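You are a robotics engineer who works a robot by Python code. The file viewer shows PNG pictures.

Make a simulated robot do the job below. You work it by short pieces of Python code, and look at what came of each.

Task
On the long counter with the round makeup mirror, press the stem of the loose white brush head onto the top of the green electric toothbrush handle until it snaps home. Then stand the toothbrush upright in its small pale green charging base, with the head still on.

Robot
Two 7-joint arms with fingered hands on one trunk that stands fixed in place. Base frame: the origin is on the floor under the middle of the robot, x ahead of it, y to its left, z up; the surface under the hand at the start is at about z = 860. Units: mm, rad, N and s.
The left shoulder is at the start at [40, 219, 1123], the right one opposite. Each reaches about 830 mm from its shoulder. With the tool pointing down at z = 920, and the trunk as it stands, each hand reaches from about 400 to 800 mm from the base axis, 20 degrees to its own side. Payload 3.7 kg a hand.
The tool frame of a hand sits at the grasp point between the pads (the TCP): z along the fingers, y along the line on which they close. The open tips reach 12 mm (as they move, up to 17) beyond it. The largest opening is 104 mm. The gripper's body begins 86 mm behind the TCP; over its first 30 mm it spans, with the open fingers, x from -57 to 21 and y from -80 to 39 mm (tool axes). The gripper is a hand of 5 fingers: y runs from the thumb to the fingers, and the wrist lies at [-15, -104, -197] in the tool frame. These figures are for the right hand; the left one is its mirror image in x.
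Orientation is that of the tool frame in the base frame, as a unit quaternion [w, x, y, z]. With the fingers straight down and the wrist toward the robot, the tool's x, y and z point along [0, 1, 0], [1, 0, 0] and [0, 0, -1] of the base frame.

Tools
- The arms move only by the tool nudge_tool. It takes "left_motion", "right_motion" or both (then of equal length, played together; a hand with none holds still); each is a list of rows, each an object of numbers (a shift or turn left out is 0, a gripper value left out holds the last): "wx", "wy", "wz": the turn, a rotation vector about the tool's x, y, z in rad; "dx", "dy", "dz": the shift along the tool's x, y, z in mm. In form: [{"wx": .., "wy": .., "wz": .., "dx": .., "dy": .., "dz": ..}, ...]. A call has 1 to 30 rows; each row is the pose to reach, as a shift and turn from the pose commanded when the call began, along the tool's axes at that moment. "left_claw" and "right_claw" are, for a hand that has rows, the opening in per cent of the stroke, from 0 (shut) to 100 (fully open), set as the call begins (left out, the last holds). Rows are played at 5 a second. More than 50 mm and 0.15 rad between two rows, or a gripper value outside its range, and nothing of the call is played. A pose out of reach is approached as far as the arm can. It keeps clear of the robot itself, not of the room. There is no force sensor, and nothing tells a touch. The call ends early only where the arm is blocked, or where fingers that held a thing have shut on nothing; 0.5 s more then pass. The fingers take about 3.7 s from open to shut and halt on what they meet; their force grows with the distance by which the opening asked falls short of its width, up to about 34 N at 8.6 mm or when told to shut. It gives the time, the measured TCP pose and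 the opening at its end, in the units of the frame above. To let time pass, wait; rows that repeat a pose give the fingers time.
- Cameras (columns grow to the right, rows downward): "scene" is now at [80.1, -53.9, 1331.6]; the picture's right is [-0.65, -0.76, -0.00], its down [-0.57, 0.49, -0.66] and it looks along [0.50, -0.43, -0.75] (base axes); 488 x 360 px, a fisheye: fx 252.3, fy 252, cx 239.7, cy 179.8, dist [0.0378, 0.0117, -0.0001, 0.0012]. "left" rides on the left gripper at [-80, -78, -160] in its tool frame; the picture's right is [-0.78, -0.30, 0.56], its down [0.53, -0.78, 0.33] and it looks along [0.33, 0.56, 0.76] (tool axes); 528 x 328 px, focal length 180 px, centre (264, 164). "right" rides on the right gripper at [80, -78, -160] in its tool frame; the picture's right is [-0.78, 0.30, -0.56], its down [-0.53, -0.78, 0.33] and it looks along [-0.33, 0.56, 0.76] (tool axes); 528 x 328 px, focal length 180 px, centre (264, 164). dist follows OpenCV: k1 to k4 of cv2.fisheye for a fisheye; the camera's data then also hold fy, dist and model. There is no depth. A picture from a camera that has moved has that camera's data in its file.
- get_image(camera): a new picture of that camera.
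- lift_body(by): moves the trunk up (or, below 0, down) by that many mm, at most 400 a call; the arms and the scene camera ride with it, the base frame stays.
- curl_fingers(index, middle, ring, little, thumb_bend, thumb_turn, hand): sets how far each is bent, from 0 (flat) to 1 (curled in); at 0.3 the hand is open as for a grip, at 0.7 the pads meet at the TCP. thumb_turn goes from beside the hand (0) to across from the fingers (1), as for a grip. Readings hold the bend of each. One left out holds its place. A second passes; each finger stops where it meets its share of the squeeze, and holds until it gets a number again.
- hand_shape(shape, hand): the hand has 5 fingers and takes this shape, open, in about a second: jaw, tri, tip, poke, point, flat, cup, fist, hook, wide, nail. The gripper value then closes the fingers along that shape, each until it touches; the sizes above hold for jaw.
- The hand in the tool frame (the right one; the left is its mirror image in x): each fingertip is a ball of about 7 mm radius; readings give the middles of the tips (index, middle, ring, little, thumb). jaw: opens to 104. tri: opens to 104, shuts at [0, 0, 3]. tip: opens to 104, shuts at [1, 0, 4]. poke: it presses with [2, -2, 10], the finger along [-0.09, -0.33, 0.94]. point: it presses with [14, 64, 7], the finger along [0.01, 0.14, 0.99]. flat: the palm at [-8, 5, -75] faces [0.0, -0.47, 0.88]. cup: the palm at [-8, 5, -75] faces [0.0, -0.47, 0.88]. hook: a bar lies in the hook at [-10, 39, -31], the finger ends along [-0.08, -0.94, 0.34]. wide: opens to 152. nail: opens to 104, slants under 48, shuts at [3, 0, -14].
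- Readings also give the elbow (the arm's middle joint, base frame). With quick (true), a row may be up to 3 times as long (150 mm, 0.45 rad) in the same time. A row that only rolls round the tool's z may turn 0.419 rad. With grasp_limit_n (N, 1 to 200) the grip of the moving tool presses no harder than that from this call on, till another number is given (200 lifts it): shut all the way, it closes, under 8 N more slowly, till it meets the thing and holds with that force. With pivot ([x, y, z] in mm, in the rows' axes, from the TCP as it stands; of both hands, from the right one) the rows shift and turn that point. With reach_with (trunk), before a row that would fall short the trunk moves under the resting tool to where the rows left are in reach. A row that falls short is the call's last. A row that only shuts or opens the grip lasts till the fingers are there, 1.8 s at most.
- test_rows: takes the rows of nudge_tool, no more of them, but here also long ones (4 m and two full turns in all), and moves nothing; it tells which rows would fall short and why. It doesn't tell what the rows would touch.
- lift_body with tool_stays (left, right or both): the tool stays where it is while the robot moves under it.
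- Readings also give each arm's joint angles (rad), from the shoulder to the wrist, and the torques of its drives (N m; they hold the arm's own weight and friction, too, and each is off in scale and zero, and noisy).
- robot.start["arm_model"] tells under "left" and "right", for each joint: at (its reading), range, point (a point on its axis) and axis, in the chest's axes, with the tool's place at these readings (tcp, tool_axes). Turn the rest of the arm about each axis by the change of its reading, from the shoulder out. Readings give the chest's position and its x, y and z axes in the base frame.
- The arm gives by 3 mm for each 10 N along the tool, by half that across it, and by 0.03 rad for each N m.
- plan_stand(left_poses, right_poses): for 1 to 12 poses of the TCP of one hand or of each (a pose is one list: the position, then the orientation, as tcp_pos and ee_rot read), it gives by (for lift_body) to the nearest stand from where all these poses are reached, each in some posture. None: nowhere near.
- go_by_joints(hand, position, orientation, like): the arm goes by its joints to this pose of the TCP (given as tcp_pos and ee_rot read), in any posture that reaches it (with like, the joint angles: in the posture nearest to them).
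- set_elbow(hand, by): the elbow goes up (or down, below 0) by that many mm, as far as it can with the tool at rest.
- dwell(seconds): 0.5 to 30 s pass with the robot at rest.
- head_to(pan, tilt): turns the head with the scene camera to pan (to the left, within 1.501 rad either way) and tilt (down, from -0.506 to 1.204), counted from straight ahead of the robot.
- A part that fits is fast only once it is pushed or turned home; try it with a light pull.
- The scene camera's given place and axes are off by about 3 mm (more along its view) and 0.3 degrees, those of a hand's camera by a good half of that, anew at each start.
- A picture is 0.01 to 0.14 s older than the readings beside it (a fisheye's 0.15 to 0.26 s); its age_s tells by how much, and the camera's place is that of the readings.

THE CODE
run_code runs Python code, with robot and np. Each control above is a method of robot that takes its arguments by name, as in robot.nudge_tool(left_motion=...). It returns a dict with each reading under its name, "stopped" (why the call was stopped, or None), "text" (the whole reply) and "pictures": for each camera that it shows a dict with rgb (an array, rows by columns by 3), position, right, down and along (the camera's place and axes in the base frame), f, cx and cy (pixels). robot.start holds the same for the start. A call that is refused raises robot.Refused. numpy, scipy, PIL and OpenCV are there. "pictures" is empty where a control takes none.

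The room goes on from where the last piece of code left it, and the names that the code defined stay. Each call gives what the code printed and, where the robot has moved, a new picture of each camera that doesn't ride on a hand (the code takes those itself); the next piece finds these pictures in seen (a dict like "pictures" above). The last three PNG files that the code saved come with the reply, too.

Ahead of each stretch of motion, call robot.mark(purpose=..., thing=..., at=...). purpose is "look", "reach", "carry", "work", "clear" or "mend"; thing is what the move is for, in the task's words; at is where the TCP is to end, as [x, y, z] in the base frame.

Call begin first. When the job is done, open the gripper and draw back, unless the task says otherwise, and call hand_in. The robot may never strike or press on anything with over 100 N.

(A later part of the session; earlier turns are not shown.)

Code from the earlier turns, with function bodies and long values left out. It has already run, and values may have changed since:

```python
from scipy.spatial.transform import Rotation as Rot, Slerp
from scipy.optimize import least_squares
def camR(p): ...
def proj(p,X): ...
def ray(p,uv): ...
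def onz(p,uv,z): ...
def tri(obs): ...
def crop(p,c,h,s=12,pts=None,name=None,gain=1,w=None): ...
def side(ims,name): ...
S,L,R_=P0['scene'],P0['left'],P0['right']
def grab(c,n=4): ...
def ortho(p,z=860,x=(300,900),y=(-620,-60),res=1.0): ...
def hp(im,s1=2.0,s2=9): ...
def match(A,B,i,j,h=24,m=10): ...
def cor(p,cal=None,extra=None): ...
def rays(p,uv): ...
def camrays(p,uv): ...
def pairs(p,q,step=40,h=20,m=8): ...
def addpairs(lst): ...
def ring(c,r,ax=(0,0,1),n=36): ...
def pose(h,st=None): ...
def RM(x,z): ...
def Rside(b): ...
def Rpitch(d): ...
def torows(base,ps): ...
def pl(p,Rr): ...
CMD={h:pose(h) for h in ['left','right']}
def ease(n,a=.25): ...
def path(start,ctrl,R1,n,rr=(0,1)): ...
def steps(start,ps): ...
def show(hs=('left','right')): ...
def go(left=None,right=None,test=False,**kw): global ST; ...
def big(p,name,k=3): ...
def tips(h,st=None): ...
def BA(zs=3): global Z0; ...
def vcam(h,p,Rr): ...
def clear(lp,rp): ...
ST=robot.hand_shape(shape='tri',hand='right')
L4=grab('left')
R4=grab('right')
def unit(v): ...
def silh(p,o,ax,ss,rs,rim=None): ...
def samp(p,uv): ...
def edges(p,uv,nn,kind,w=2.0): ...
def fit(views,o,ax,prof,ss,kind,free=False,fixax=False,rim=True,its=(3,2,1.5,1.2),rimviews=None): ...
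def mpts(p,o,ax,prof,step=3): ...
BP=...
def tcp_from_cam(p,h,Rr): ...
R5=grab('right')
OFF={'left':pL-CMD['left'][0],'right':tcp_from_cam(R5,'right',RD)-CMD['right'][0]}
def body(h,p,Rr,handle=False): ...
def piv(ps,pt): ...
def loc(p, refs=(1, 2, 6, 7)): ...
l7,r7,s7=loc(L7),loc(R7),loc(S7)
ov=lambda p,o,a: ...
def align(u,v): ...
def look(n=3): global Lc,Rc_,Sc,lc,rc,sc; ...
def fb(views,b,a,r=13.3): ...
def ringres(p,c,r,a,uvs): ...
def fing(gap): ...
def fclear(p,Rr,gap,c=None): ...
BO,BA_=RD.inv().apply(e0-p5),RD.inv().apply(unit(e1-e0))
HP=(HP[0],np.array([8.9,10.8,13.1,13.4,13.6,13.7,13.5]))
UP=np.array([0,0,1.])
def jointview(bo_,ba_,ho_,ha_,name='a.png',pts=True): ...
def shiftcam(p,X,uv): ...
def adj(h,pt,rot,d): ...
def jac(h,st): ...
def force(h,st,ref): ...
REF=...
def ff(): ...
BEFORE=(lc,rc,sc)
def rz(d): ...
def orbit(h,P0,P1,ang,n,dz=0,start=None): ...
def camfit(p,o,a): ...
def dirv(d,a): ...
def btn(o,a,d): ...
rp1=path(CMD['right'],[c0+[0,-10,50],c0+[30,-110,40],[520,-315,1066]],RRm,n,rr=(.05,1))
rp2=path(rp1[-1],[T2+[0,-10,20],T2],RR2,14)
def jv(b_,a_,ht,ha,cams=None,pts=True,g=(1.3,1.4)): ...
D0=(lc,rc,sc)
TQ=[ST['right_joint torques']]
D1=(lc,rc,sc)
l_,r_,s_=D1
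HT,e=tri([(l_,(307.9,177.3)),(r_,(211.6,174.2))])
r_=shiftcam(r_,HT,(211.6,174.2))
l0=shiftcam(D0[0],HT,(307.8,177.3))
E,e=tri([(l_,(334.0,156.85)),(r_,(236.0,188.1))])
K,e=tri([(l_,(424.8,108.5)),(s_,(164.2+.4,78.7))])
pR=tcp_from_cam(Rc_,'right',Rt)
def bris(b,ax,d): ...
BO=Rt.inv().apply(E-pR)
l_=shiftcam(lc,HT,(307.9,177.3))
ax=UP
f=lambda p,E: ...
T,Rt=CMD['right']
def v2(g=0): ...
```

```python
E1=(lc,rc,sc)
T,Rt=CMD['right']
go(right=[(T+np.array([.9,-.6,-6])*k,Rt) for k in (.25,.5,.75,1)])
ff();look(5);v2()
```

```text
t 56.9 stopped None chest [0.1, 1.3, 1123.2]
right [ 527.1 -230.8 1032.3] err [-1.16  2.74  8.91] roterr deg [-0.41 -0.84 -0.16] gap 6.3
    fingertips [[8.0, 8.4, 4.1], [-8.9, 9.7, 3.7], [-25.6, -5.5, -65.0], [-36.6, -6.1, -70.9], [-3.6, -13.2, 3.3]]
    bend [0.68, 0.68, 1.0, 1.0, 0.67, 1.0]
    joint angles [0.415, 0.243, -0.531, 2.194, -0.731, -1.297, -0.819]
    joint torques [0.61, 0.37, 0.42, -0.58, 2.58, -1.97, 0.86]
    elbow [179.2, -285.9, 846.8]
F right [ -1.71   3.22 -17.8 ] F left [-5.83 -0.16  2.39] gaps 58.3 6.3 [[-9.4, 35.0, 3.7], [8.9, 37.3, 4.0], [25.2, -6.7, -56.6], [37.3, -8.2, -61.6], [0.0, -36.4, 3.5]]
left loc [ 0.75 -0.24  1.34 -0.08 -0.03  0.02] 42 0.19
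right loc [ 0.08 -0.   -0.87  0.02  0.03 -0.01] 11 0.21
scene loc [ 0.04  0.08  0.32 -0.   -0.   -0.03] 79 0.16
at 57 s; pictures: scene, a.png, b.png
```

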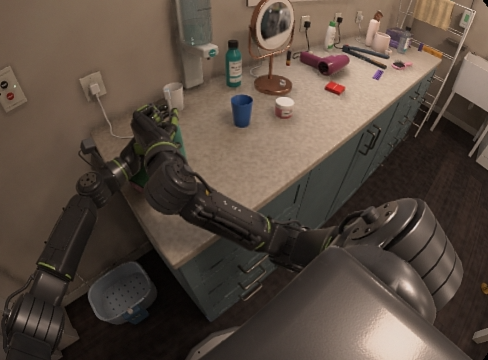

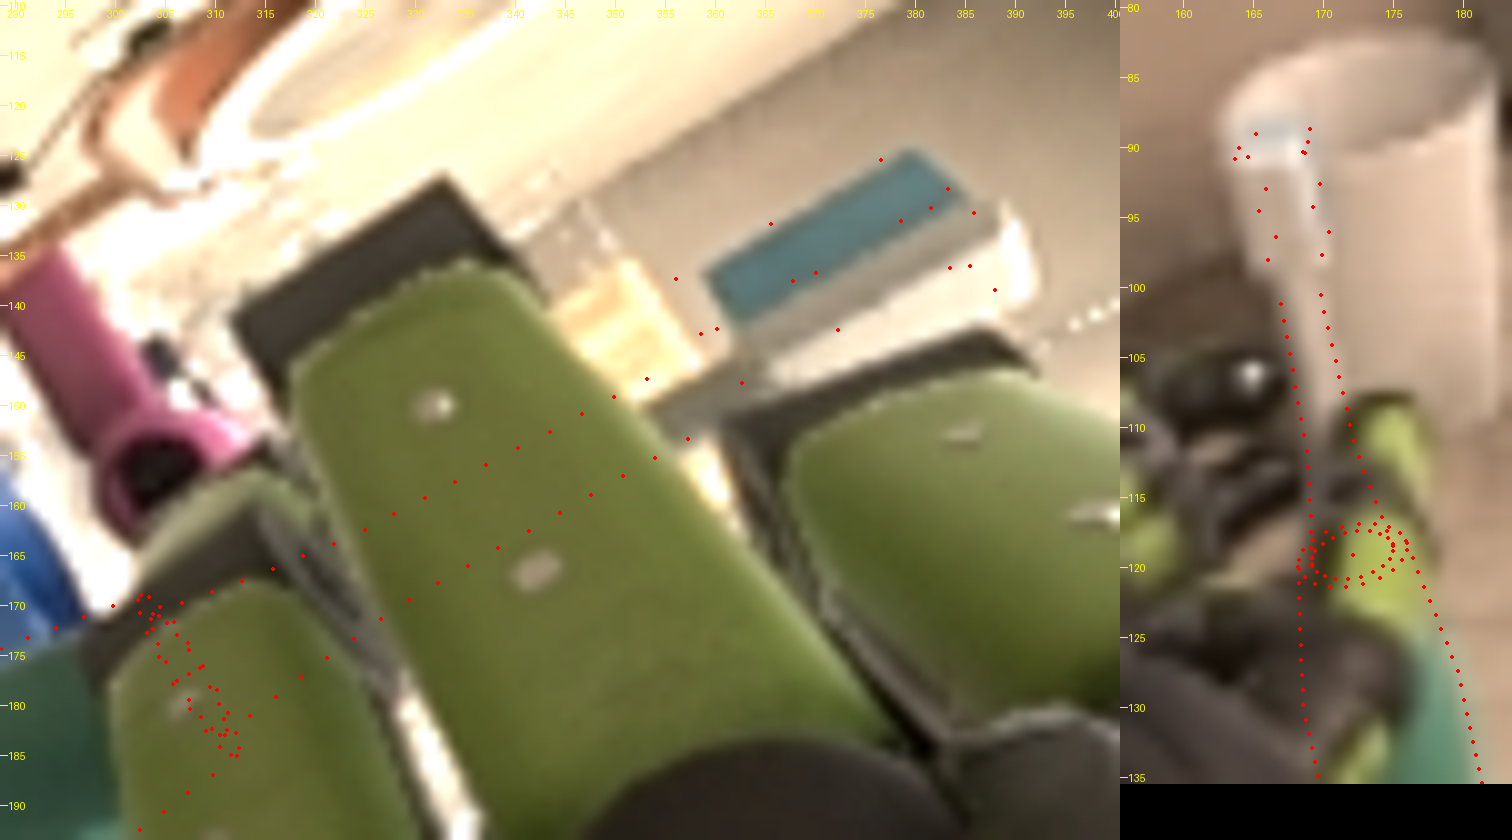

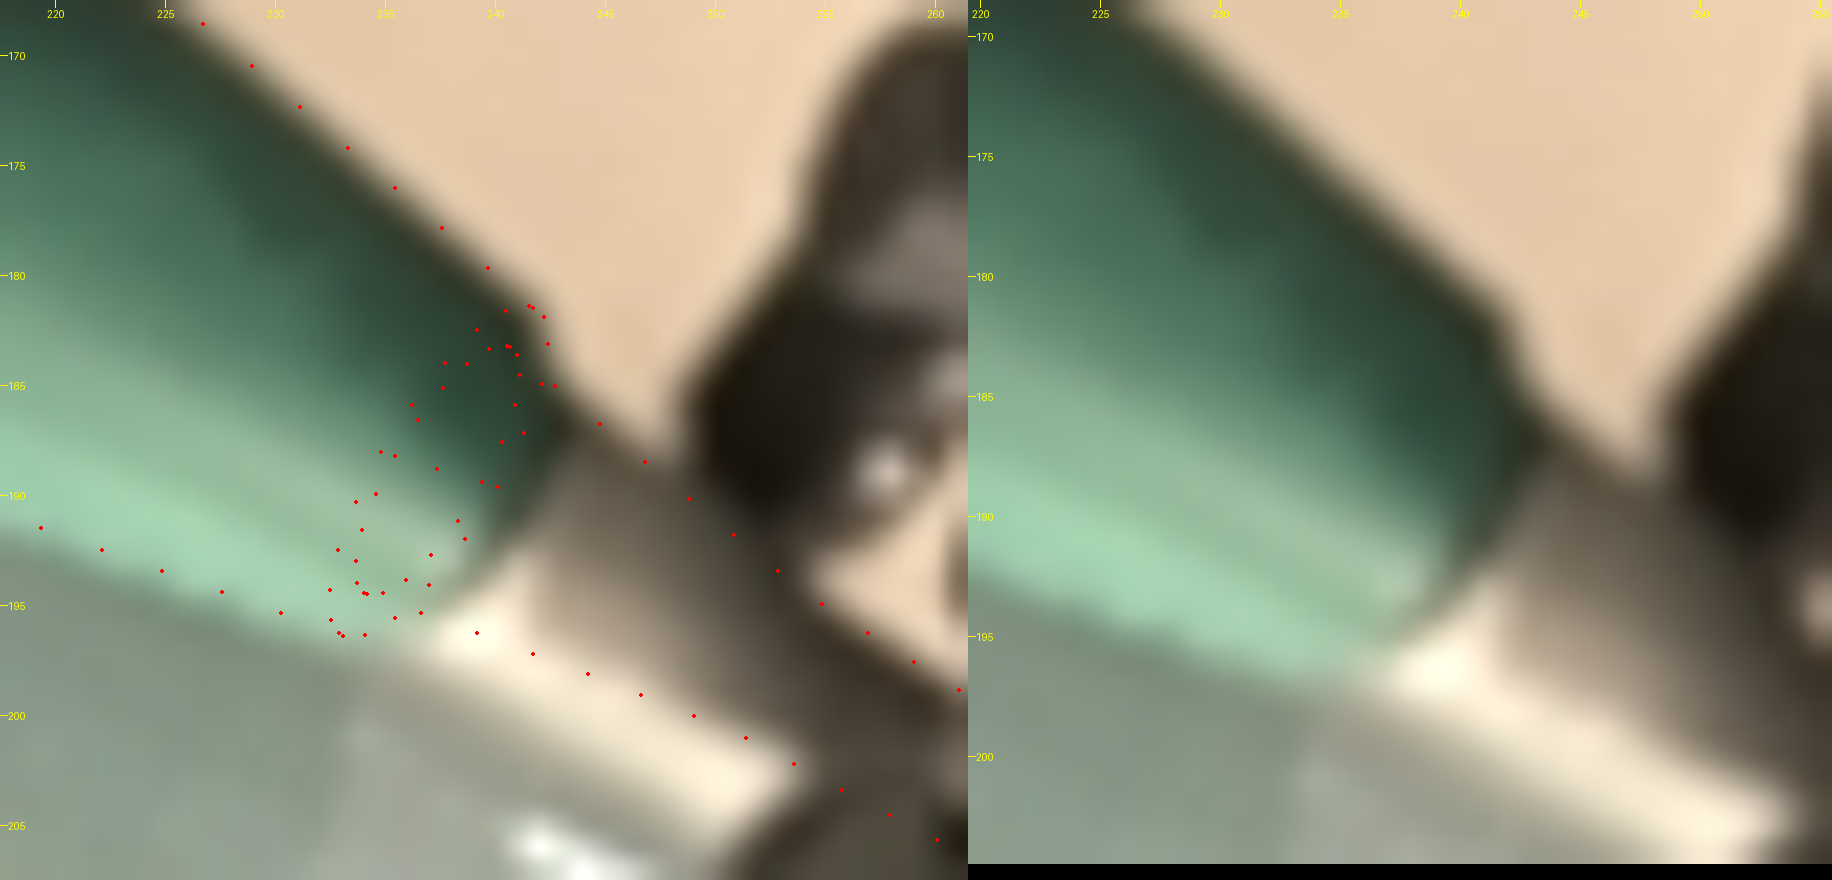

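```python
E2=(lc,rc,sc)
T,Rt=CMD['right']
go(right=[(T+np.array([-.9*min(1,z/9),.6*min(1,z/9),z]),Rt) for z in (3,6.5,10,12.5,14.5)])
ff();look(5);v2()
side([crop(E2[1],(70,85),30,12,ov(E2[1],HT,-UP),gain=1.4,w=36),crop(rc,(64,82),30,12,ov(rc,HT,-UP),gain=1.4,w=36)],'c.png')
```

```text
t 58.4 stopped None chest [2.8, -1.2, 1122.0]
right [ 527.9 -232.4 1038.4] err [0.54 0.54 0.51] roterr deg [-0.21  0.24 -0.12] gap 6.6
    fingertips [[8.1, 9.3, 3.5], [-8.2, 10.0, 2.9], [-25.6, -5.5, -65.0], [-36.6, -6.1, -70.9], [-2.7, -11.1, 3.2]]
    bend [0.67, 0.68, 1.0, 1.0, 0.66, 1.0]
    joint angles [0.436, 0.234, -0.525, 2.206, -0.702, -1.332, -0.852]
    joint torques [8.69, -0.14, 3.65, 3.63, -1.1, 0.86, -0.05]
    elbow [187.9, -285.7, 846.4]
F right [ 0.75 -0.8   1.06] F left [-6.11  0.69  2.08] gaps 58.3 6.6 [[-9.4, 35.0, 3.7], [8.9, 37.3, 4.0], [25.2, -6.7, -56.6], [37.3, -8.2, -61.6], [0.0, -36.4, 3.5]]
left loc [ 1.45 -0.49  0.36 -0.    0.1  -0.01] 39 0.2
right loc [-0.36  0.68 -0.17  0.04 -0.04 -0.02] 10 0.17
scene loc [-0.32  0.13  0.25 -0.    0.03  0.  ] 73 0.16
at 59 s; pictures: scene, a.png, b.png, c.png
```

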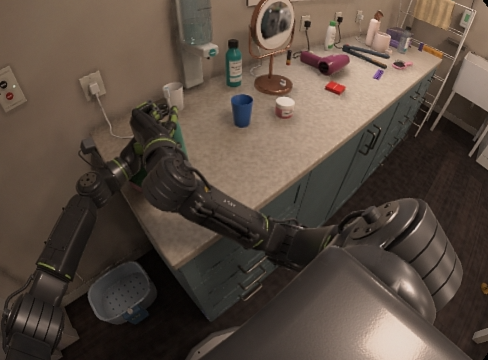

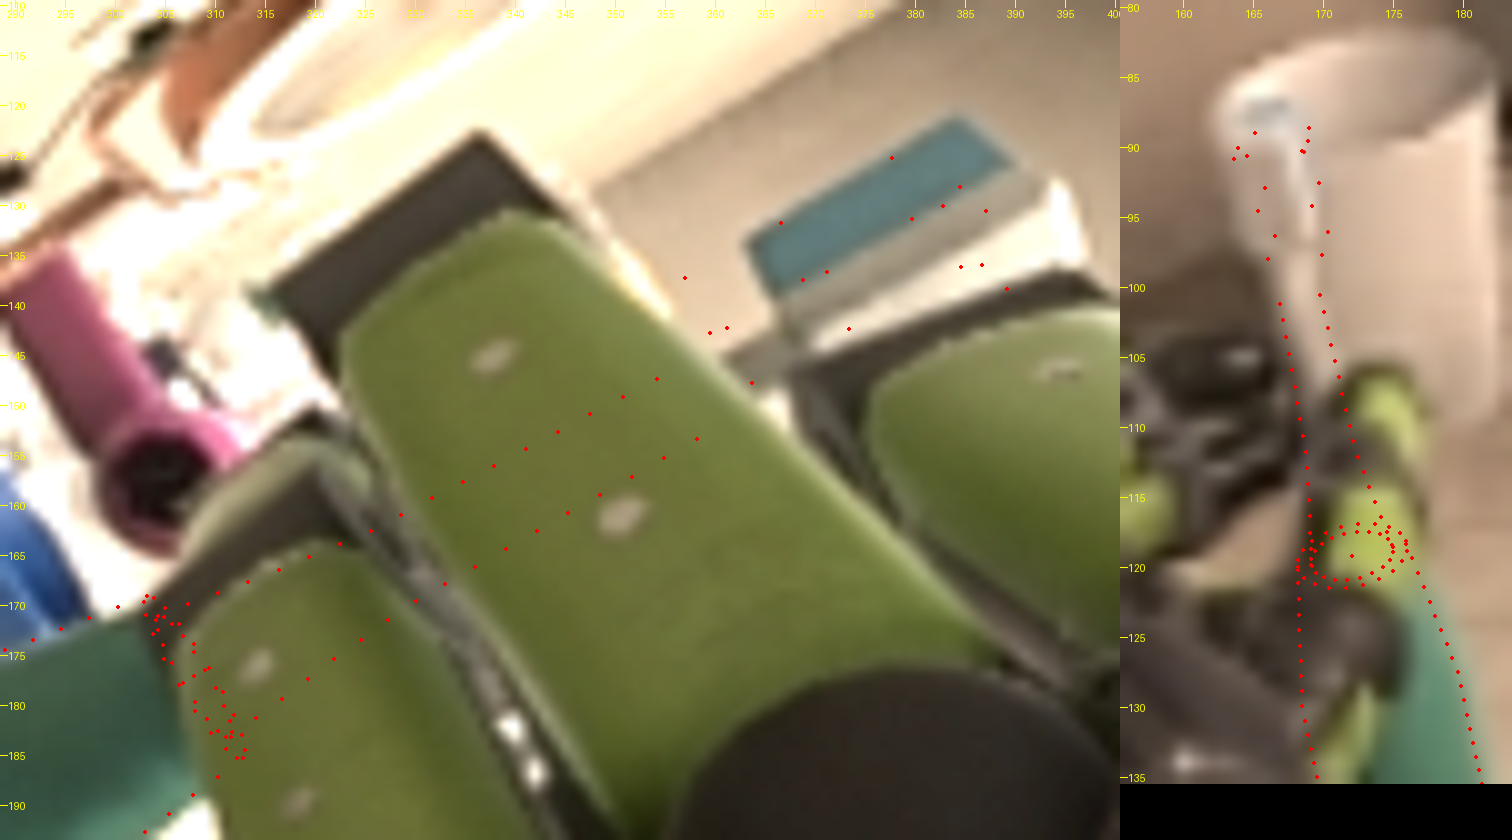

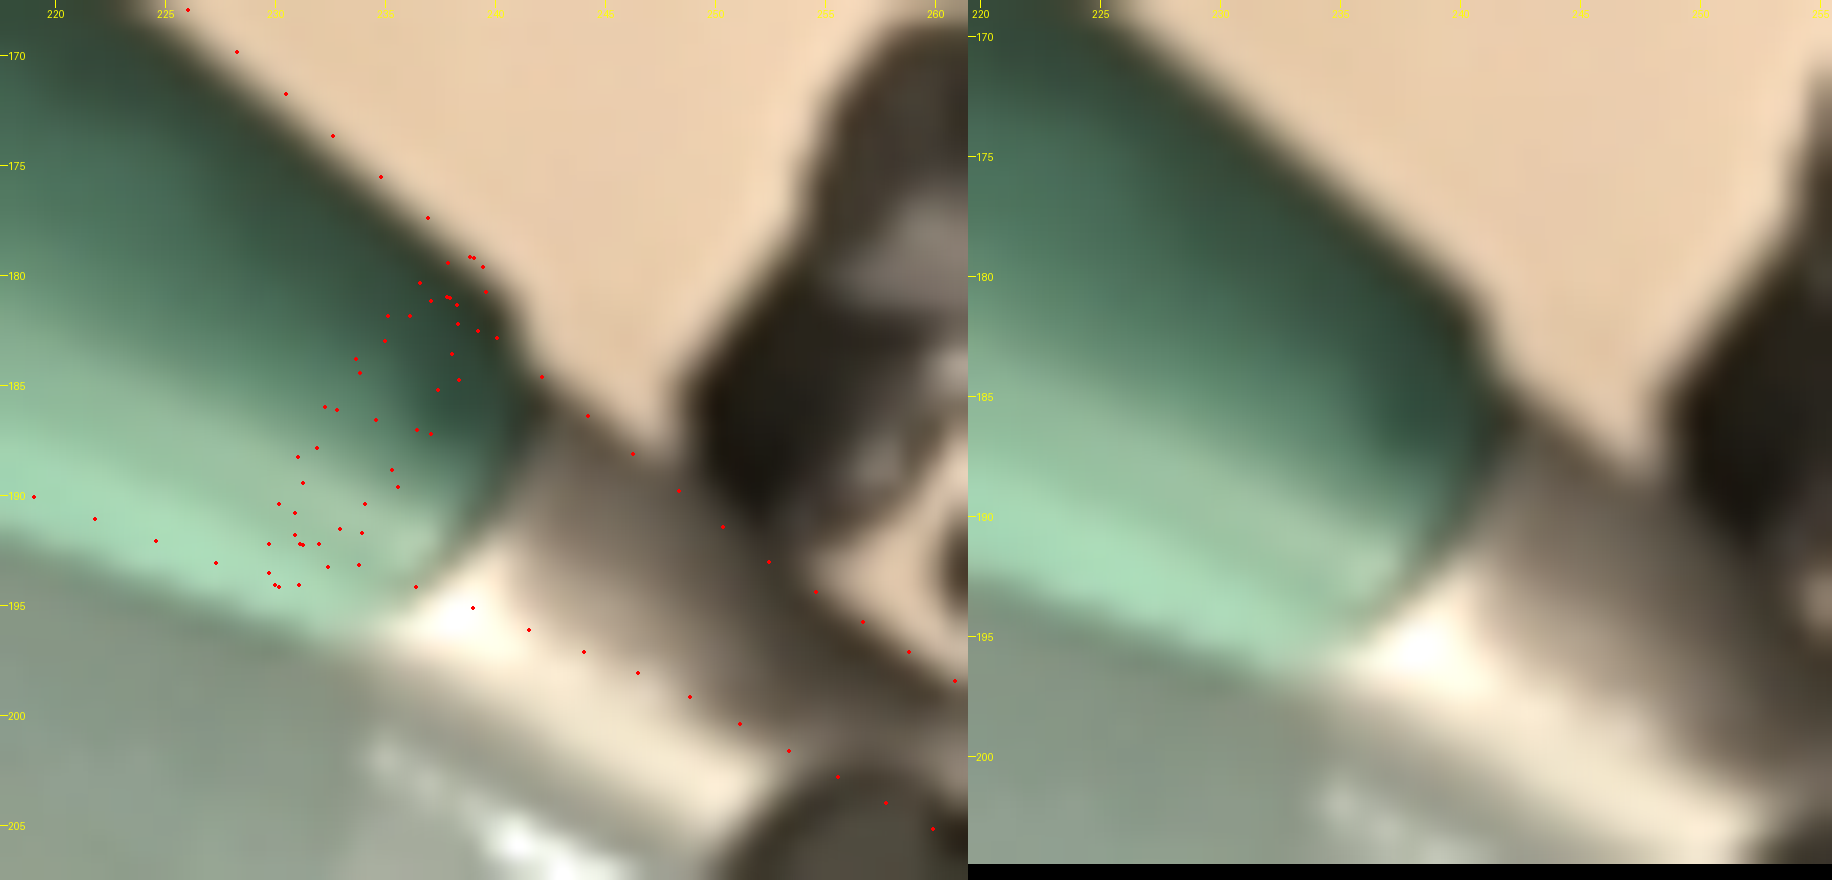

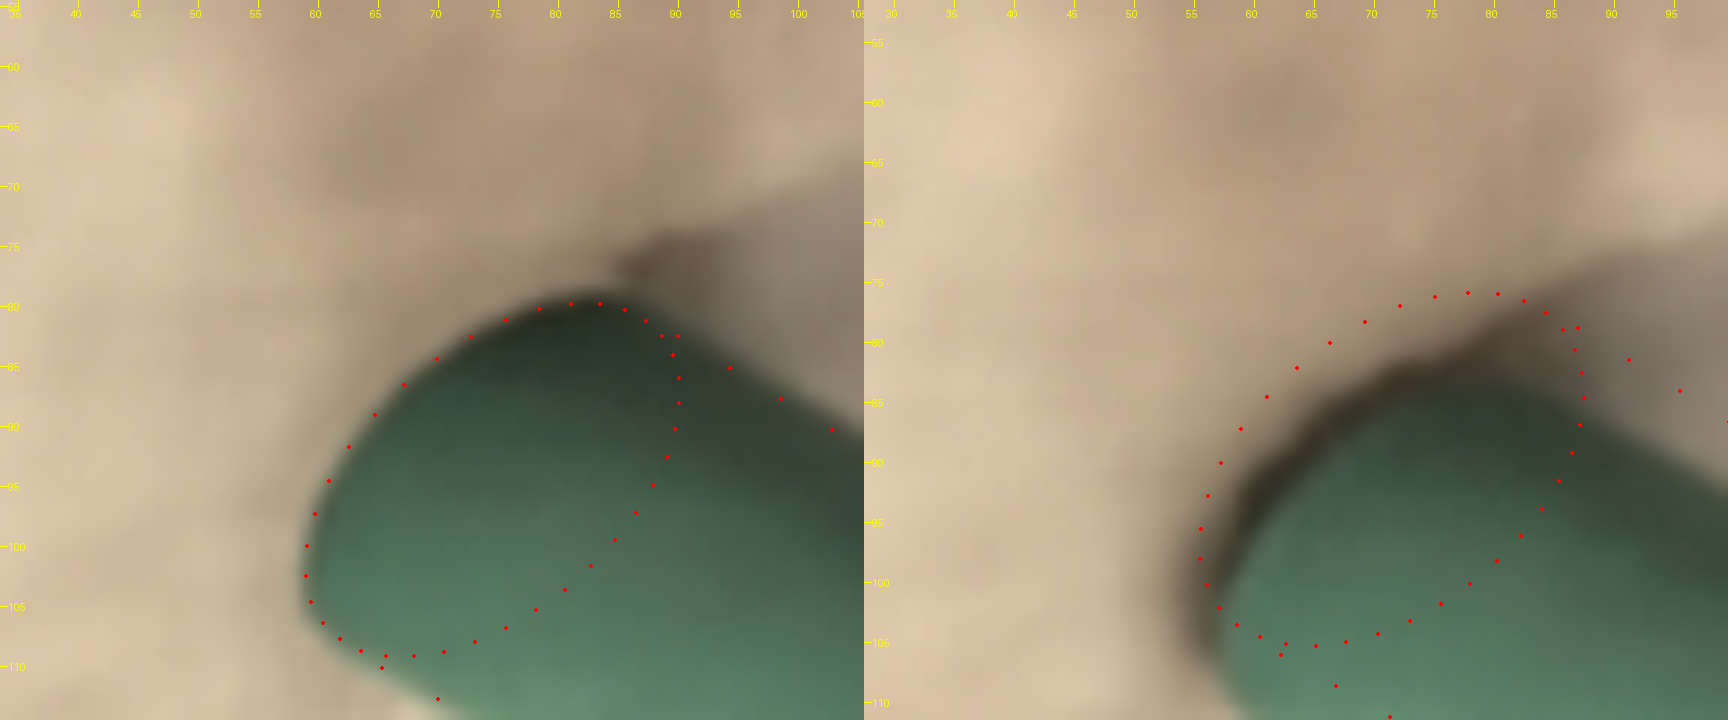

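```python
E3=(lc,rc,sc)
Vs=[cor(L),cor(L4),cor(R4),cor(R5),l7,BEFORE[0],cor(S)]
def circfit(Vs,c,r,fixz=False):
    c=np.array(c,float)
    for w in (2,1.5,1):
        ob=[]
        def geo(p,c,r):
            P=ring(c,r,UP,32);uv=proj(p,P);t=unit(np.roll(uv,-1,0)-np.roll(uv,1,0));nn=np.c_[t[:,1],-t[:,0]];nn*=np.sign(((uv-uv.mean(0))*nn).sum(1))[:,None];return uv,-nn
        for p in Vs:
            uv,nn=geo(p,c,r);e,_=edges(p,uv,nn,'white',w);ob.append(e)
        f_=lambda x:np.concatenate([((geo(p,x[:3],x[3])[0]-e)*geo(p,x[:3],x[3])[1]).sum(1) for p,e in zip(Vs,ob)])
        s_=least_squares(f_,np.r_[c,r],loss='soft_l1',f_scale=.2);c,r=s_.x[:3],s_.x[3]
    print(c,r,np.median(np.abs(s_.fun)));return c,r
SK,SR=circfit(Vs,[645,-200.3,898.6],15.3)
side([crop(p,proj(p,SK)[0],16,14,np.vstack([ring(SK,SR),ring(SK-25*UP,SR,UP,16)]),gain=1.3) for p in (Vs[0],Vs[1],Vs[3],Vs[5])],'a.png')
for w,b in [((500,-130,975),-115),((490,-110,980),-115),((505,-115,985),-122),((480,-120,975),-110)]:
    c=vcam('left',w,Rside(b));print(w,b,c['position'],proj(c,[SK,SK+60*UP]),proj(sc,np.array(w)+Rside(b).apply([[-9,36,3],[-9,45,-37]])).round())
```

```text
[ 646.9  -200.69  896.67] 16.03905205701448 0.10241872035881219
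(500, -130, 975) -115 [ 496.93   47.97 1055.  ] [[203.11 135.37]
 [227.8  113.58]] [[138. 145.]
 [121. 146.]]
(490, -110, 980) -115 [ 486.93   67.97 1060.  ] [[206.38 133.82]
 [229.54 113.47]] [[132. 150.]
 [114. 151.]]
(505, -115, 985) -122 [ 523.64   62.02 1065.  ] [[196.99 136.48]
 [221.14 114.88]] [[132. 143.]
 [116. 143.]]
(480, -120, 975) -110 [ 461.43   57.03 1055.  ] [[209.15 131.51]
 [232.3  111.18]] [[137. 152.]
 [119. 154.]]
at 59 s; pictures: a.png
```

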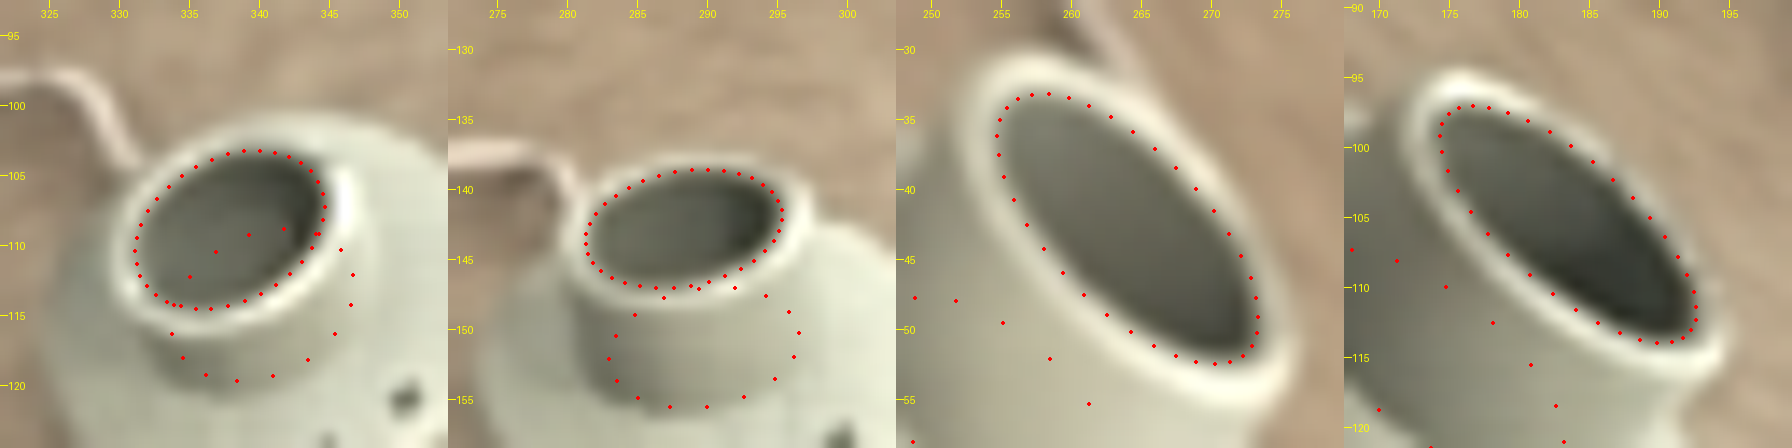

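```python
SK=np.array([646.5,-200.6,897.5])
o,a,_=fit([lc,rc],HT+3*UP,unit([-.01,-.03,-1]),HP,np.arange(4,147,2.),'green',its=(4,3,2,1.5),rim=False);o=o+a*(o[2]-1011.3)
T,Rt=CMD['right'];OFF['right']=np.array([.5,.9,0.]);pR=T+OFF['right']
TO,TA=Rt.inv().apply(o-pR),Rt.inv().apply(a);TB=TO+148*TA;print(TO,TA)
RF=rz(62)*align(a,-UP)*Rt
b0=o+148*a;b1=SK+[0,0,13]
n=17
bp=path((b0,Rt),[b0+[0,-5,45],b0+[0,-25,65],b0+[70,-20,62],b1+[-10,-5,12],b1],RF,n,rr=(.05,.97))
rp=[(p-Rr.apply(TB)-OFF['right'],Rr) for p,Rr in bp]
c0,RLn=CMD['left'];zl=RLn.apply([0,0,1]);W=np.array([472,-145,966.])
lp=path(CMD['left'],[c0-zl*60+[0,0,10],W],RLn,8);lp+=[lp[-1]]*(n-8)
print(steps(CMD['right'],rp),steps(CMD['left'],lp))
def clear2(lp,rp): return [round(min(np.linalg.norm(a-b)-ra-rb for a,ra in body('left',*x) for b,rb in body('right',*y))) for x,y in zip(lp,rp)]
print(clear2(lp,rp));print([min(fclear(l[0]+OFF['left'],l[1],58,b[0]).values()) for l,b in zip(lp,bp)]);print([b[0].round() for b in bp])
print(proj(vcam('left',*lp[-1]),[SK,SK+60*UP]),proj(vcam('right',*rp[-1]),[SK,SK+60*UP]))
go(left=lp,right=rp,test=True)
```

```text
fit o [ 528.89 -239.05 1011.25] ax [ -0.92  -2.73 -99.96] r [ 8.9 10.8 13.1 13.4 13.6 13.7 13.5] n [49, 87] mad 0.21
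[26.59 -3.31  6.23] [ 1.   -0.03  0.01]
(np.float64(15.762358813347577), 0.08778585321663368) (np.float64(22.921449202506864), 0.0)
[41, 48, 60, 67, 75, 86, 91, 97, 100, 101, 99, 97, 98, 96, 95, 94, 93]
[14, 22, 27, 33, 42, 57, 75, 87, 92, 97, 101, 106, 110, 113, 115, 116, 116]
[array([ 528., -243.,  867.]), array([ 528., -245.,  873.]), array([ 528., -247.,  883.]), array([ 530., -250.,  894.]), array([ 535., -252.,  903.]), array([ 542., -254.,  911.]), array([ 551., -254.,  916.]), array([ 563., -253.,  920.]), array([ 577., -248.,  922.]), array([ 592., -242.,  922.]), array([ 606., -234.,  922.]), array([ 619., -224.,  920.]), array([ 631., -215.,  918.]), array([ 639., -207.,  916.]), array([ 644., -203.,  913.]), array([ 646., -201.,  911.]), array([ 646., -201.,  910.])]
[[195.24 114.47]
 [220.82  90.85]] [[ 50.52  86.36]
 [135.23 132.59]]
every row is in reach
left fingertips at the last pose, as now bent (base frame): [[503.0, -162.0, 976.0], [503.0, -162.0, 958.0], [488.0, -89.0, 942.0], [490.0, -83.0, 930.0], [437.0, -130.0, 968.0]]
right fingertips at the last pose, as now bent (base frame): [[643.0, -188.0, 1077.0], [642.0, -188.0, 1093.0], [576.0, -211.0, 1110.0], [571.0, -213.0, 1122.0], [644.0, -210.0, 1087.0]]
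at 59 s; pictures: scene
```

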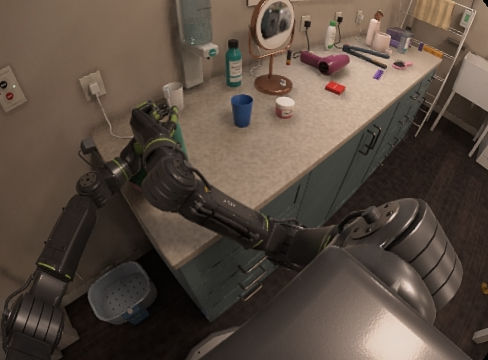

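```python
def fk(h,q):
    m=robot.start['arm_model'][h];q=np.array(q)-m['at'];P=np.array(m['point'],float);A_=unit(np.array(m['axis'],float));t=np.array(m['tcp'],float);Rr_=Rot.from_matrix(np.array(m['tool_axes']).T)
    for i in range(7):
        Rr=Rot.from_rotvec(A_[i]*q[i])
        if i<6: P[i+1:]=P[i]+Rr.apply(P[i+1:]-P[i]);A_[i+1:]=Rr.apply(A_[i+1:])
        t=P[i]+Rr.apply(t-P[i]);Rr_=Rr*Rr_
    c=np.array([1,-2,1123.]);return P+c,A_,t+c,Rr_
def simik(h,q,ps,start):
    q=np.array(q,float);off=fk(h,q)[2]-start[0];out=[]
    for p,Rr in ps:
        for k in range(6):
            P,A_,t,R0=fk(h,q);J=np.c_[np.cross(A_,(t-P)/1000),A_].T
            q=q+np.linalg.pinv(J)@np.r_[(p+off-t)/1000,(Rr*R0.inv()).as_rotvec()]*.6
        out.append(fk(h,q)[0][3])
    return q,np.array(out)
q,el=simik('right',[0.848,1.559,-1.016,1.953,0.384,0.44,-0.489],rp2,rp1[-1]);print(q,el[-1])
q,el=simik('right',ST['right_joint angles'],rp+[(rp[-1][0]-[0,0,z],RF) for z in (15,30,45)],CMD['right']);print(q);print(np.c_[el,np.hypot(el[:,0]-308,np.maximum(el[:,2]-860,0))].round())
```

```text
[ 1.02  0.69 -1.22  2.2   2.7   1.71 -3.39] [ 262.9  -405.36  995.12]
[ 0.72  0.81 -0.55  1.71  1.69 -0.42 -2.14]
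[[ 189. -283.  851.  119.]
 [ 194. -282.  853.  114.]
 [ 195. -293.  857.  113.]
 [ 196. -310.  863.  112.]
 [ 196. -330.  870.  113.]
 [ 194. -351.  879.  116.]
 [ 192. -370.  889.  120.]
 [ 190. -388.  900.  125.]
 [ 189. -402.  912.  129.]
 [ 191. -415.  925.  134.]
 [ 194. -427.  939.  139.]
 [ 198. -437.  955.  146.]
 [ 203. -447.  974.  155.]
 [ 207. -453.  989.  164.]
 [ 211. -452.  992.  164.]
 [ 213. -449.  990.  161.]
 [ 213. -449.  989.  160.]
 [ 209. -447.  982.  157.]
 [ 205. -445.  974.  153.]
 [ 201. -442.  966.  150.]]
at 59 s; pictures: none, as the robot has not moved
```

```python
sh=np.array([40,-219,1124.]);res=[]
for p,Rr in rp+[(rp[-1][0]-[0,0,z],RF) for z in (15,30,40)]:
    w=p+Rr.apply([-15,-104,-197]);d=np.linalg.norm(w-sh);k=(317.7**2-293.5**2+d*d)/(2*d);el=ring(sh+unit(w-sh)*k,np.sqrt(317.7**2-k*k),w-sh,180)
    res.append(round(np.hypot(np.maximum(308-el[:,0],0),np.maximum(el[:,2]-860,0)).min()))
print(res)
el=np.array(ST['right_elbow']);crop(sc,proj(sc,el)[0],50,8,np.vstack([ring(el,45,el-sc['position'],40),[el]]),gain=2.2,name='a.png',w=70)
```

```text
[96, 94, 98, 105, 112, 118, 113, 98, 87, 77, 70, 65, 61, 59, 59, 58, 58, 59, 60, 62]
at 59 s; pictures: a.png
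```

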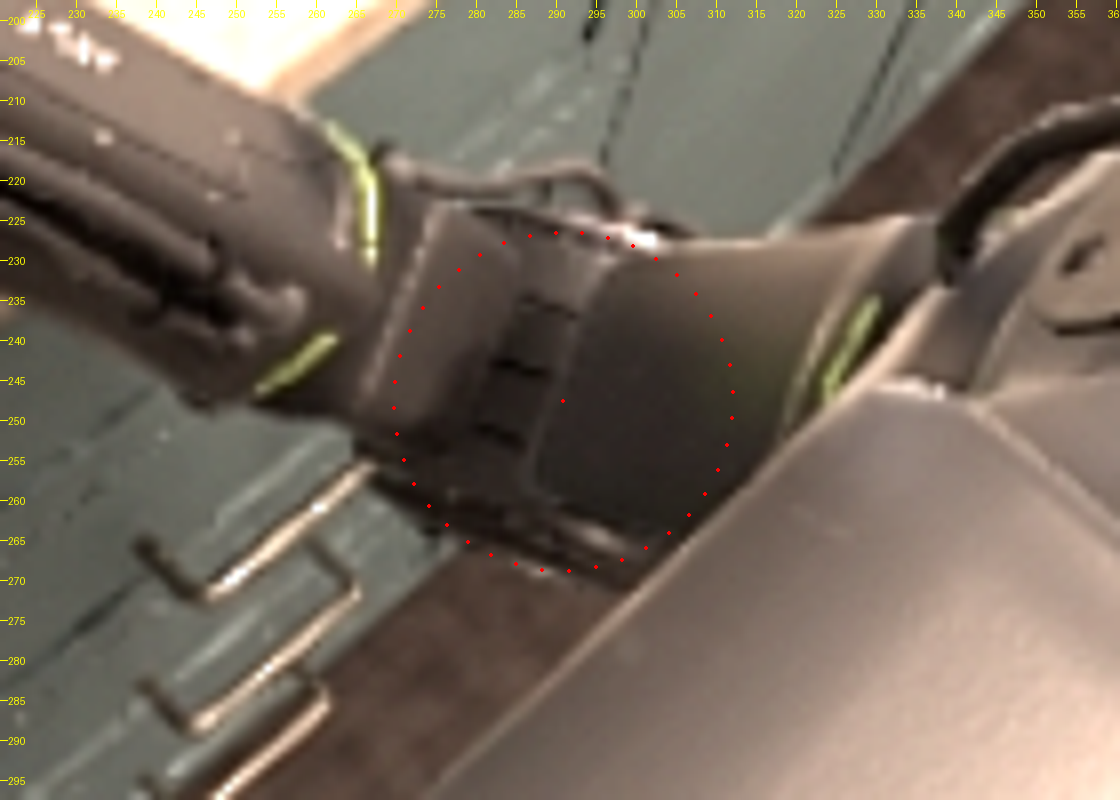

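```python
robot.mark(purpose='carry',thing='toothbrush into its charging base',at=(rp[-1][0]-[0,0,36]).tolist())
mid=(np.array([562,-250,925.]),bp[9][1])
bpa=path((b0,Rt),[b0+[0,-3,45],b0+[8,-14,62],mid[0]],mid[1],10,rr=(.06,1))
tor=lambda bp:[(p-Rr.apply(TB)-OFF['right'],Rr) for p,Rr in bp]
print(steps(CMD['right'],tor(bpa)),clear2(lp,tor(bpa)),[min(fclear(l[0]+OFF['left'],l[1],58,b[0]).values()) for l,b in zip(lp,bpa)])
go(left=lp[:10],right=tor(bpa))
el=np.array(ST['right_elbow'])
if not ST['stopped'] and el[1]<-360 and ST['right_finger_gap']>3:
    go(right=tor(path(mid,[b1+[-8,-5,14],b1],RF,9)))
look(5)
top=b1+148*UP
g=lambda p,top,a=-UP:np.vstack([ov(p,top,a),ring(SK-.8*UP,16)])
side([crop(lc,(215,95),45,10,g(lc,top),gain=1.3,w=50),crop(rc,(75,98),45,10,g(rc,top),gain=1.3,w=50)],'a.png')
big(Lc,'b.png',2);crop(sc,(143,110),50,9,g(sc,top),gain=1.4,name='c.png',w=36)
```

```text
(np.float64(13.342764282181815), 0.08921085593449465) [42, 54, 70, 76, 83, 92, 99, 103, 104, 105] [14, 22, 26, 31, 40, 54, 71, 81, 84, 85]

t 61.0 stopped None chest [2.6, -1.3, 1121.9]
left [ 470.8 -142.4  966.7] err [-1.2  2.6  0.7] roterr deg [-0.13  0.01  0.04] gap 58.3
    fingertips [[-9.4, 35.0, 3.7], [8.9, 37.3, 4.0], [25.2, -6.7, -56.6], [37.3, -8.2, -61.6], [0.0, -36.4, 3.5]]
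    bend [0.47, 0.47, 0.95, 0.96, 0.49, 1.0]
    joint angles [0.911, 0.375, -1.166, 1.517, 2.306, -0.379, 0.257]
    joint torques [17.58, -1.13, 6.89, 3.98, 0.43, 0.25, -0.13]
    elbow [280.6, 315.9, 945.4]
right [ 556.4 -244.4 1100.5] err [-0.22  0.28  0.8 ] roterr deg [-0.07  0.23 -0.22] gap 5.4
    fingertips [[8.1, 9.3, 3.5], [-8.8, 10.0, 4.6], [-25.6, -5.5, -65.0], [-36.6, -6.1, -70.9], [-2.8, -12.4, 2.8]]
    bend [0.67, 0.67, 1.0, 1.0, 0.67, 1.0]
    joint angles [0.496, 0.731, -0.199, 2.246, 0.497, -0.864, -1.086]
    joint torques [8.43, 4.42, 6.57, 2.5, -0.53, 1.18, 0.01]
    elbow [171.4, -429.8, 919.7]

t 63.5 stopped None chest [3.0, -1.5, 1121.9]
right [ 641.8 -198.5 1084. ] err [ 1.95  1.18 -1.26] roterr deg [0.32 0.21 0.2 ] gap 5.4
    fingertips [[8.1, 9.3, 3.5], [-8.8, 10.0, 4.6], [-25.6, -5.5, -65.0], [-36.6, -6.1, -70.9], [-3.1, -11.4, 3.0]]
    bend [0.67, 0.67, 1.0, 1.0, 0.67, 1.0]
    joint angles [0.831, 0.838, -0.571, 1.728, 1.602, -0.466, -1.967]
    joint torques [11.27, 3.3, 8.95, 2.49, 0.25, 1.1, 0.11]
    elbow [213.9, -446.3, 986.2]
left loc [-0.68 -0.08  2.85 -0.    0.01  0.01] 49 0.16
no match
scene loc [ 0.11 -0.07  0.08 -0.02 -0.01  0.02] 96 0.14
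at 64 s; pictures: scene, a.png, b.png, c.png
```

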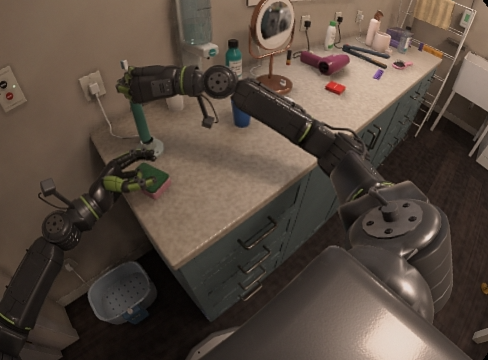

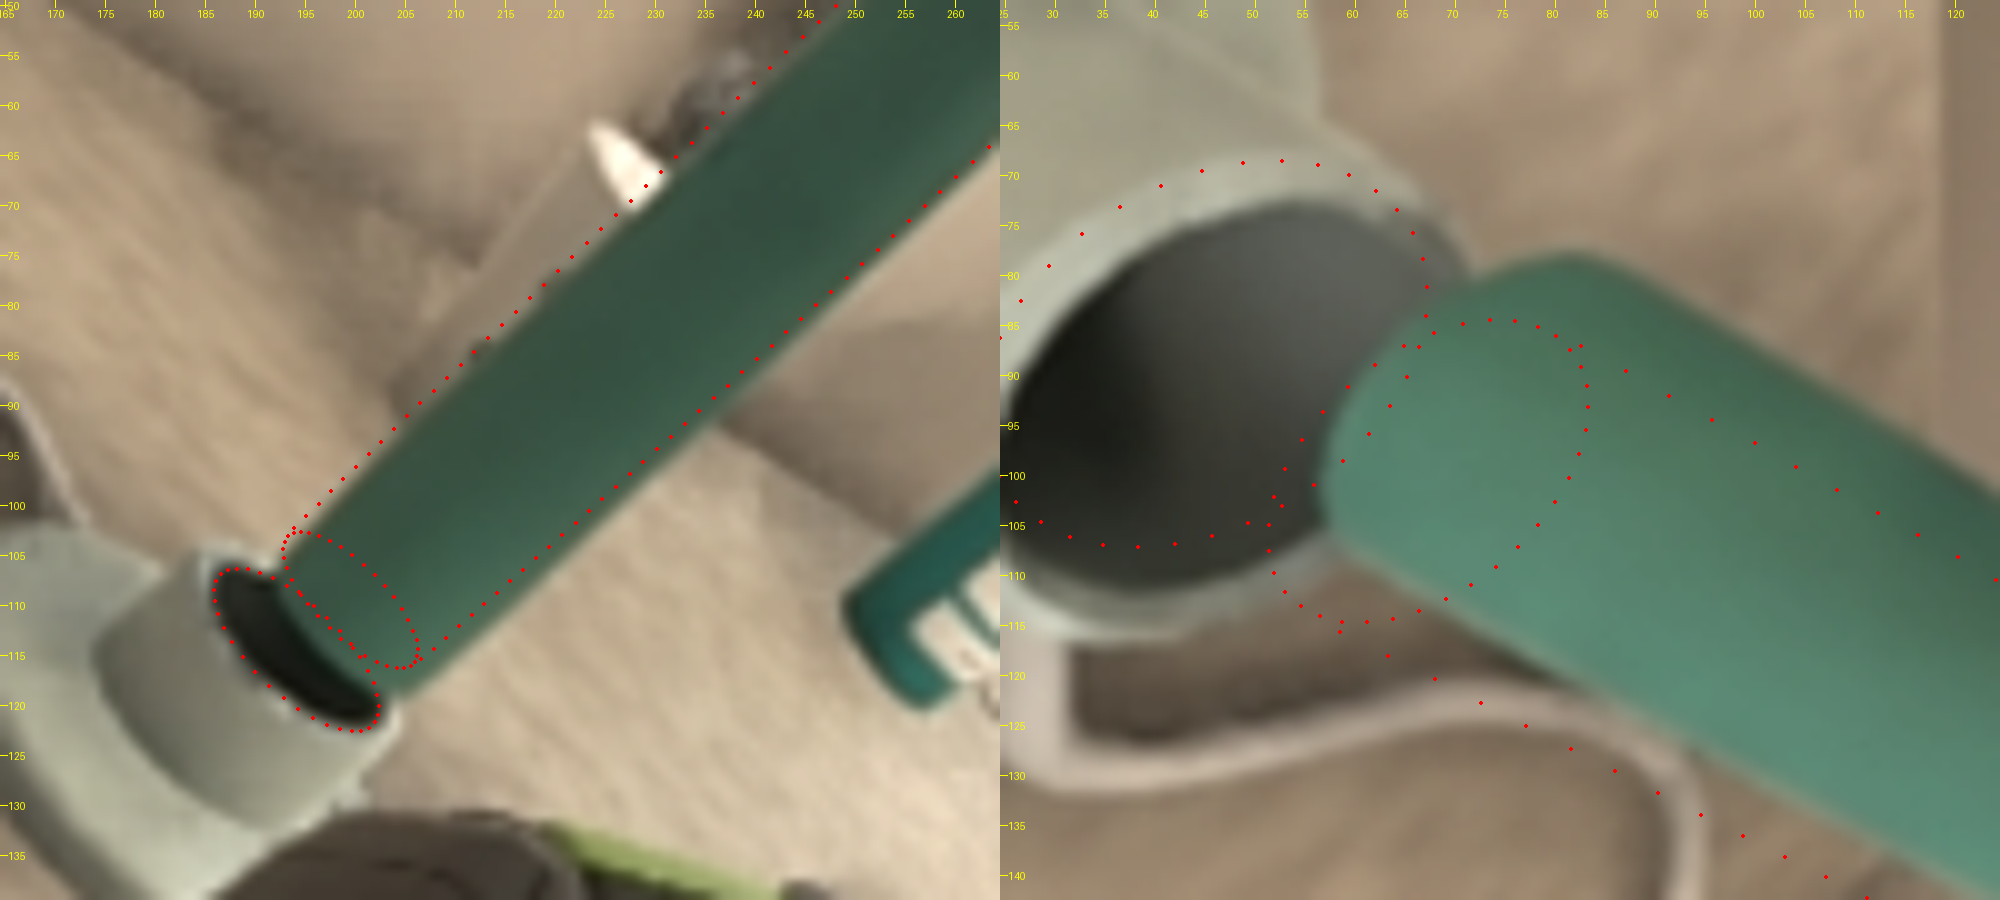

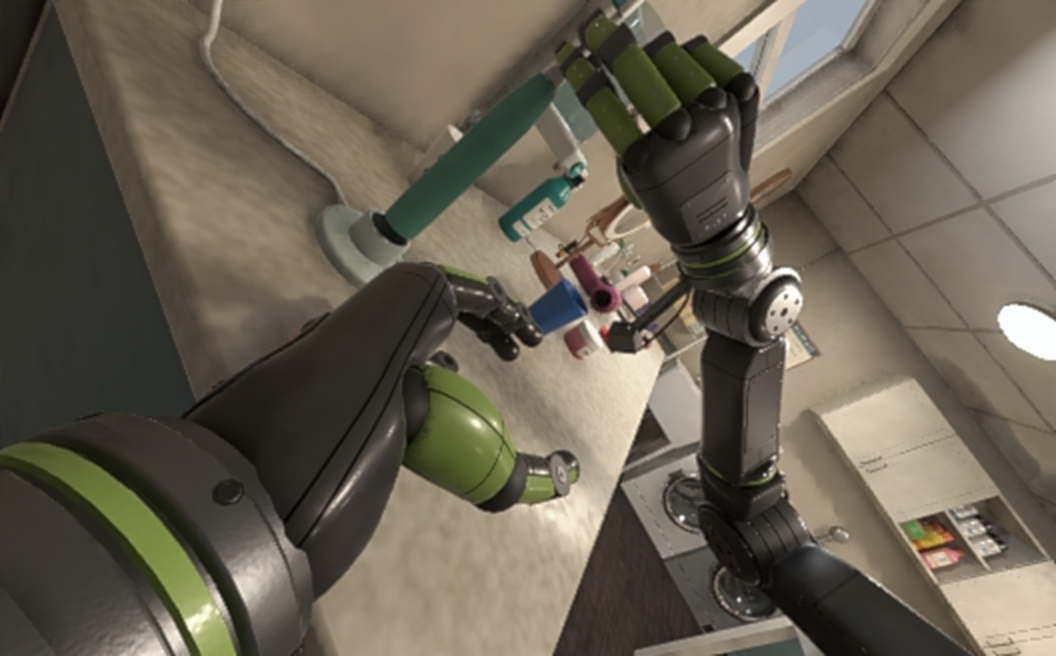

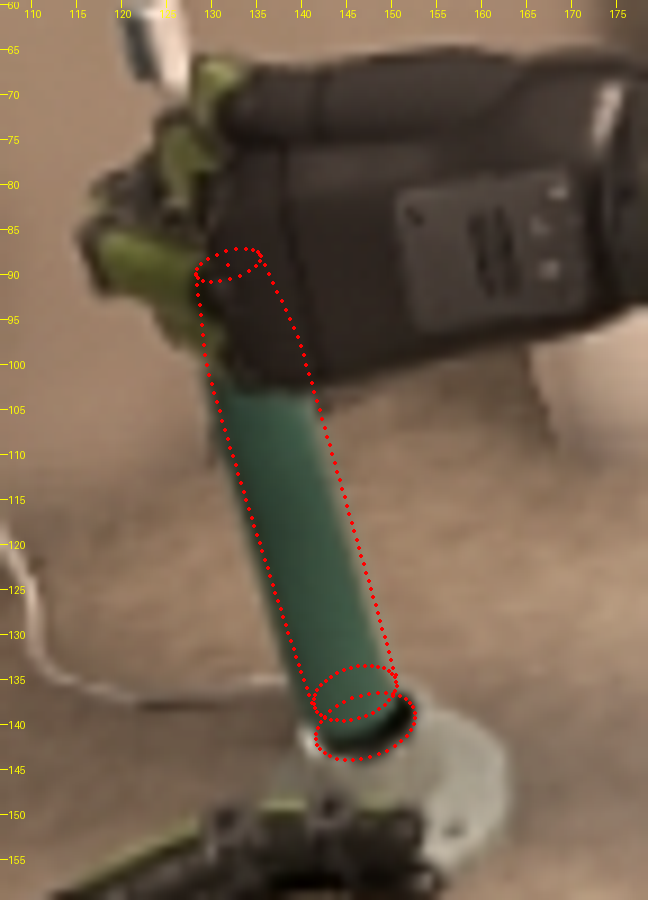

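```python
def cam_on_socket(p,init=None):
    q=dict(p) if init is None else shiftcam(p,SK-.8*UP,proj(p,SK-.8*UP)[0]+init); p0=q['position'].copy()
    def geo(q):
        uv=proj(q,ring(SK-.8*UP,16,UP,48));t=unit(np.roll(uv,-1,0)-np.roll(uv,1,0));nn=np.c_[t[:,1],-t[:,0]];nn*=np.sign(((uv-uv.mean(0))*nn).sum(1))[:,None];return uv,-nn
    for w in (2,1.2):
        uv,nn=geo(q);e,_=edges(q,uv,nn,'white',w);ci=samp(q,e+nn*1.5);co=samp(q,e-nn*1.5);ok=(co.mean(1)-ci.mean(1)>25)&(ci[:,1]-ci[:,0]<9)&(co[:,1]-co[:,0]<12)
        def f_(x): q['position']=p0+x;uv,nn=geo(q);return np.r_[((uv-e)*nn).sum(1)[ok],x*.3]
        x=least_squares(f_,np.zeros(3),loss='soft_l1',f_scale=.3).x;q['position']=p0+x
    print('socket cam',q['position']-p['position'],ok.sum());return q
l_,r_=cam_on_socket(lc),cam_on_socket(rc,np.array([1.5,4.3]))
eR=np.array([(72,80),(77,78.3),(82,77.5),(64,85.5),(59.5,91.5),(56.8,98),(57,104)])
eL=np.array([(192.3,107.5),(193.5,111),(197,114.8),(200.5,117.7),(204,119.2)])
f_=lambda x:np.r_[ringres(r_,x,13.5,UP,eR),ringres(l_,x,13.5,UP,eL)]
s_=least_squares(f_,b1+[-5,5,0]);bb=s_.x;print('foot-socket',bb-SK,s_.fun)
o,a,_=fit([l_,r_,sc],top+[0,1,-1],unit(bb-top-[0,1,-1]),HP,np.arange(4,147,2.),'green',its=(4,3,2,1.5),rim=False)
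print('top',o-SK,'foot',o+a*(o[2]-bb[2])-SK)
o=o+a*(o[2]-bb[2]-147.7)
side([crop(l_,(235,75),55,8,g(l_,o,a),gain=1.3,w=60),crop(r_,(135,135),72,5,g(r_,o,a),gain=1.3,w=115)],'a.png')
crop(l_,(280,35),16,22,gain=1.5,name='b.png')
```

```text
socket cam [ 0.28 -0.88 -0.74] 36
shift [-1.9   1.46 -1.64]
socket cam [ 0.45  3.   -3.18] 33
foot-socket [-7.36  4.99 12.7 ] [-0.19 -0.17  0.5  -0.01 -0.11  0.12  0.2   0.01  0.2  -0.18 -0.11 -0.04]
fit o [ 642.99 -197.9  1054.22] ax [ -2.83   2.01 -99.94] r [ 8.9 10.8 13.1 13.4 13.6 13.7 13.5] n [138, 137, 104] mad 0.25
top [ -3.51   2.7  156.72] foot [-7.58  5.59 12.79]
at 64 s; pictures: b.png
```

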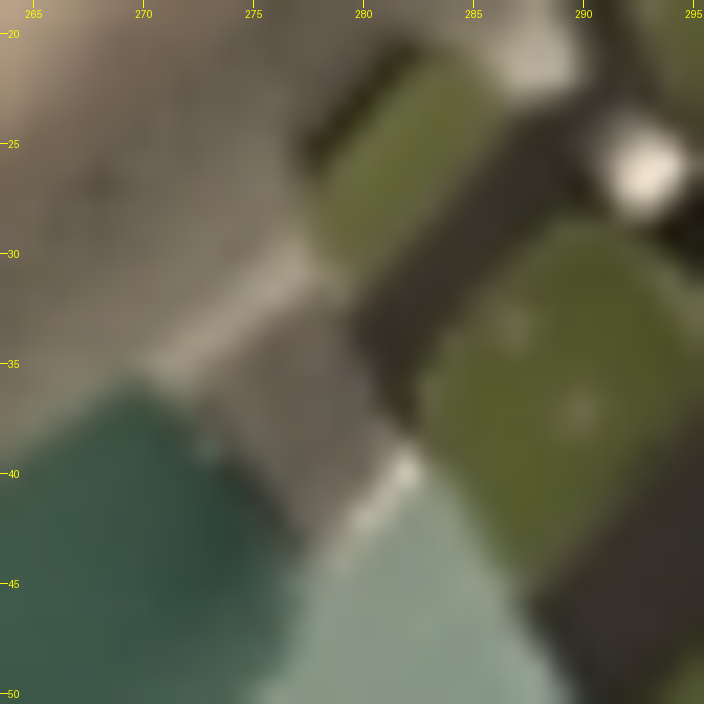

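```python
T,Rt=adj('right',TO,align(a,-UP),[3.4,-2.5,-8])
go(right=path(CMD['right'],[T],Rt,5));TQ=[[11.27,3.3,8.95,2.49,.25,1.1,.11],ST['right_joint torques']]
look(5)
l_=cam_on_socket(lc)
top=SK+(148+4.7)*UP
side([crop(l_,(215,95),45,10,g(l_,top),gain=1.3,w=50),crop(rc,(80,98),45,10,g(rc,top),gain=1.3,w=50)],'a.png')
```

```text
t 65.2 stopped None chest [3.1, -1.4, 1121.9]
right [ 640.8 -201.  1075.3] err [-1.7   0.65 -1.73] roterr deg [-0.08  0.29  0.03] gap 5.4
    fingertips [[8.1, 9.3, 3.5], [-8.8, 10.0, 4.6], [-25.6, -5.5, -65.0], [-36.6, -6.1, -70.9], [-3.1, -11.4, 3.0]]
    bend [0.67, 0.67, 1.0, 1.0, 0.67, 1.0]
    joint angles [0.801, 0.831, -0.56, 1.719, 1.623, -0.454, -2.046]
    joint torques [10.72, 3.45, 9.48, 2.52, 0.5, 1.04, -0.01]
    elbow [211.9, -449.6, 982.2]
left loc [-0.69  0.05  2.76  0.02  0.02  0.01] 52 0.19
no match
scene loc [ 0.12 -0.    0.16 -0.01 -0.01  0.03] 90 0.15
socket cam [-0.27 -0.85 -0.61] 29
at 65 s; pictures: scene, a.png
```

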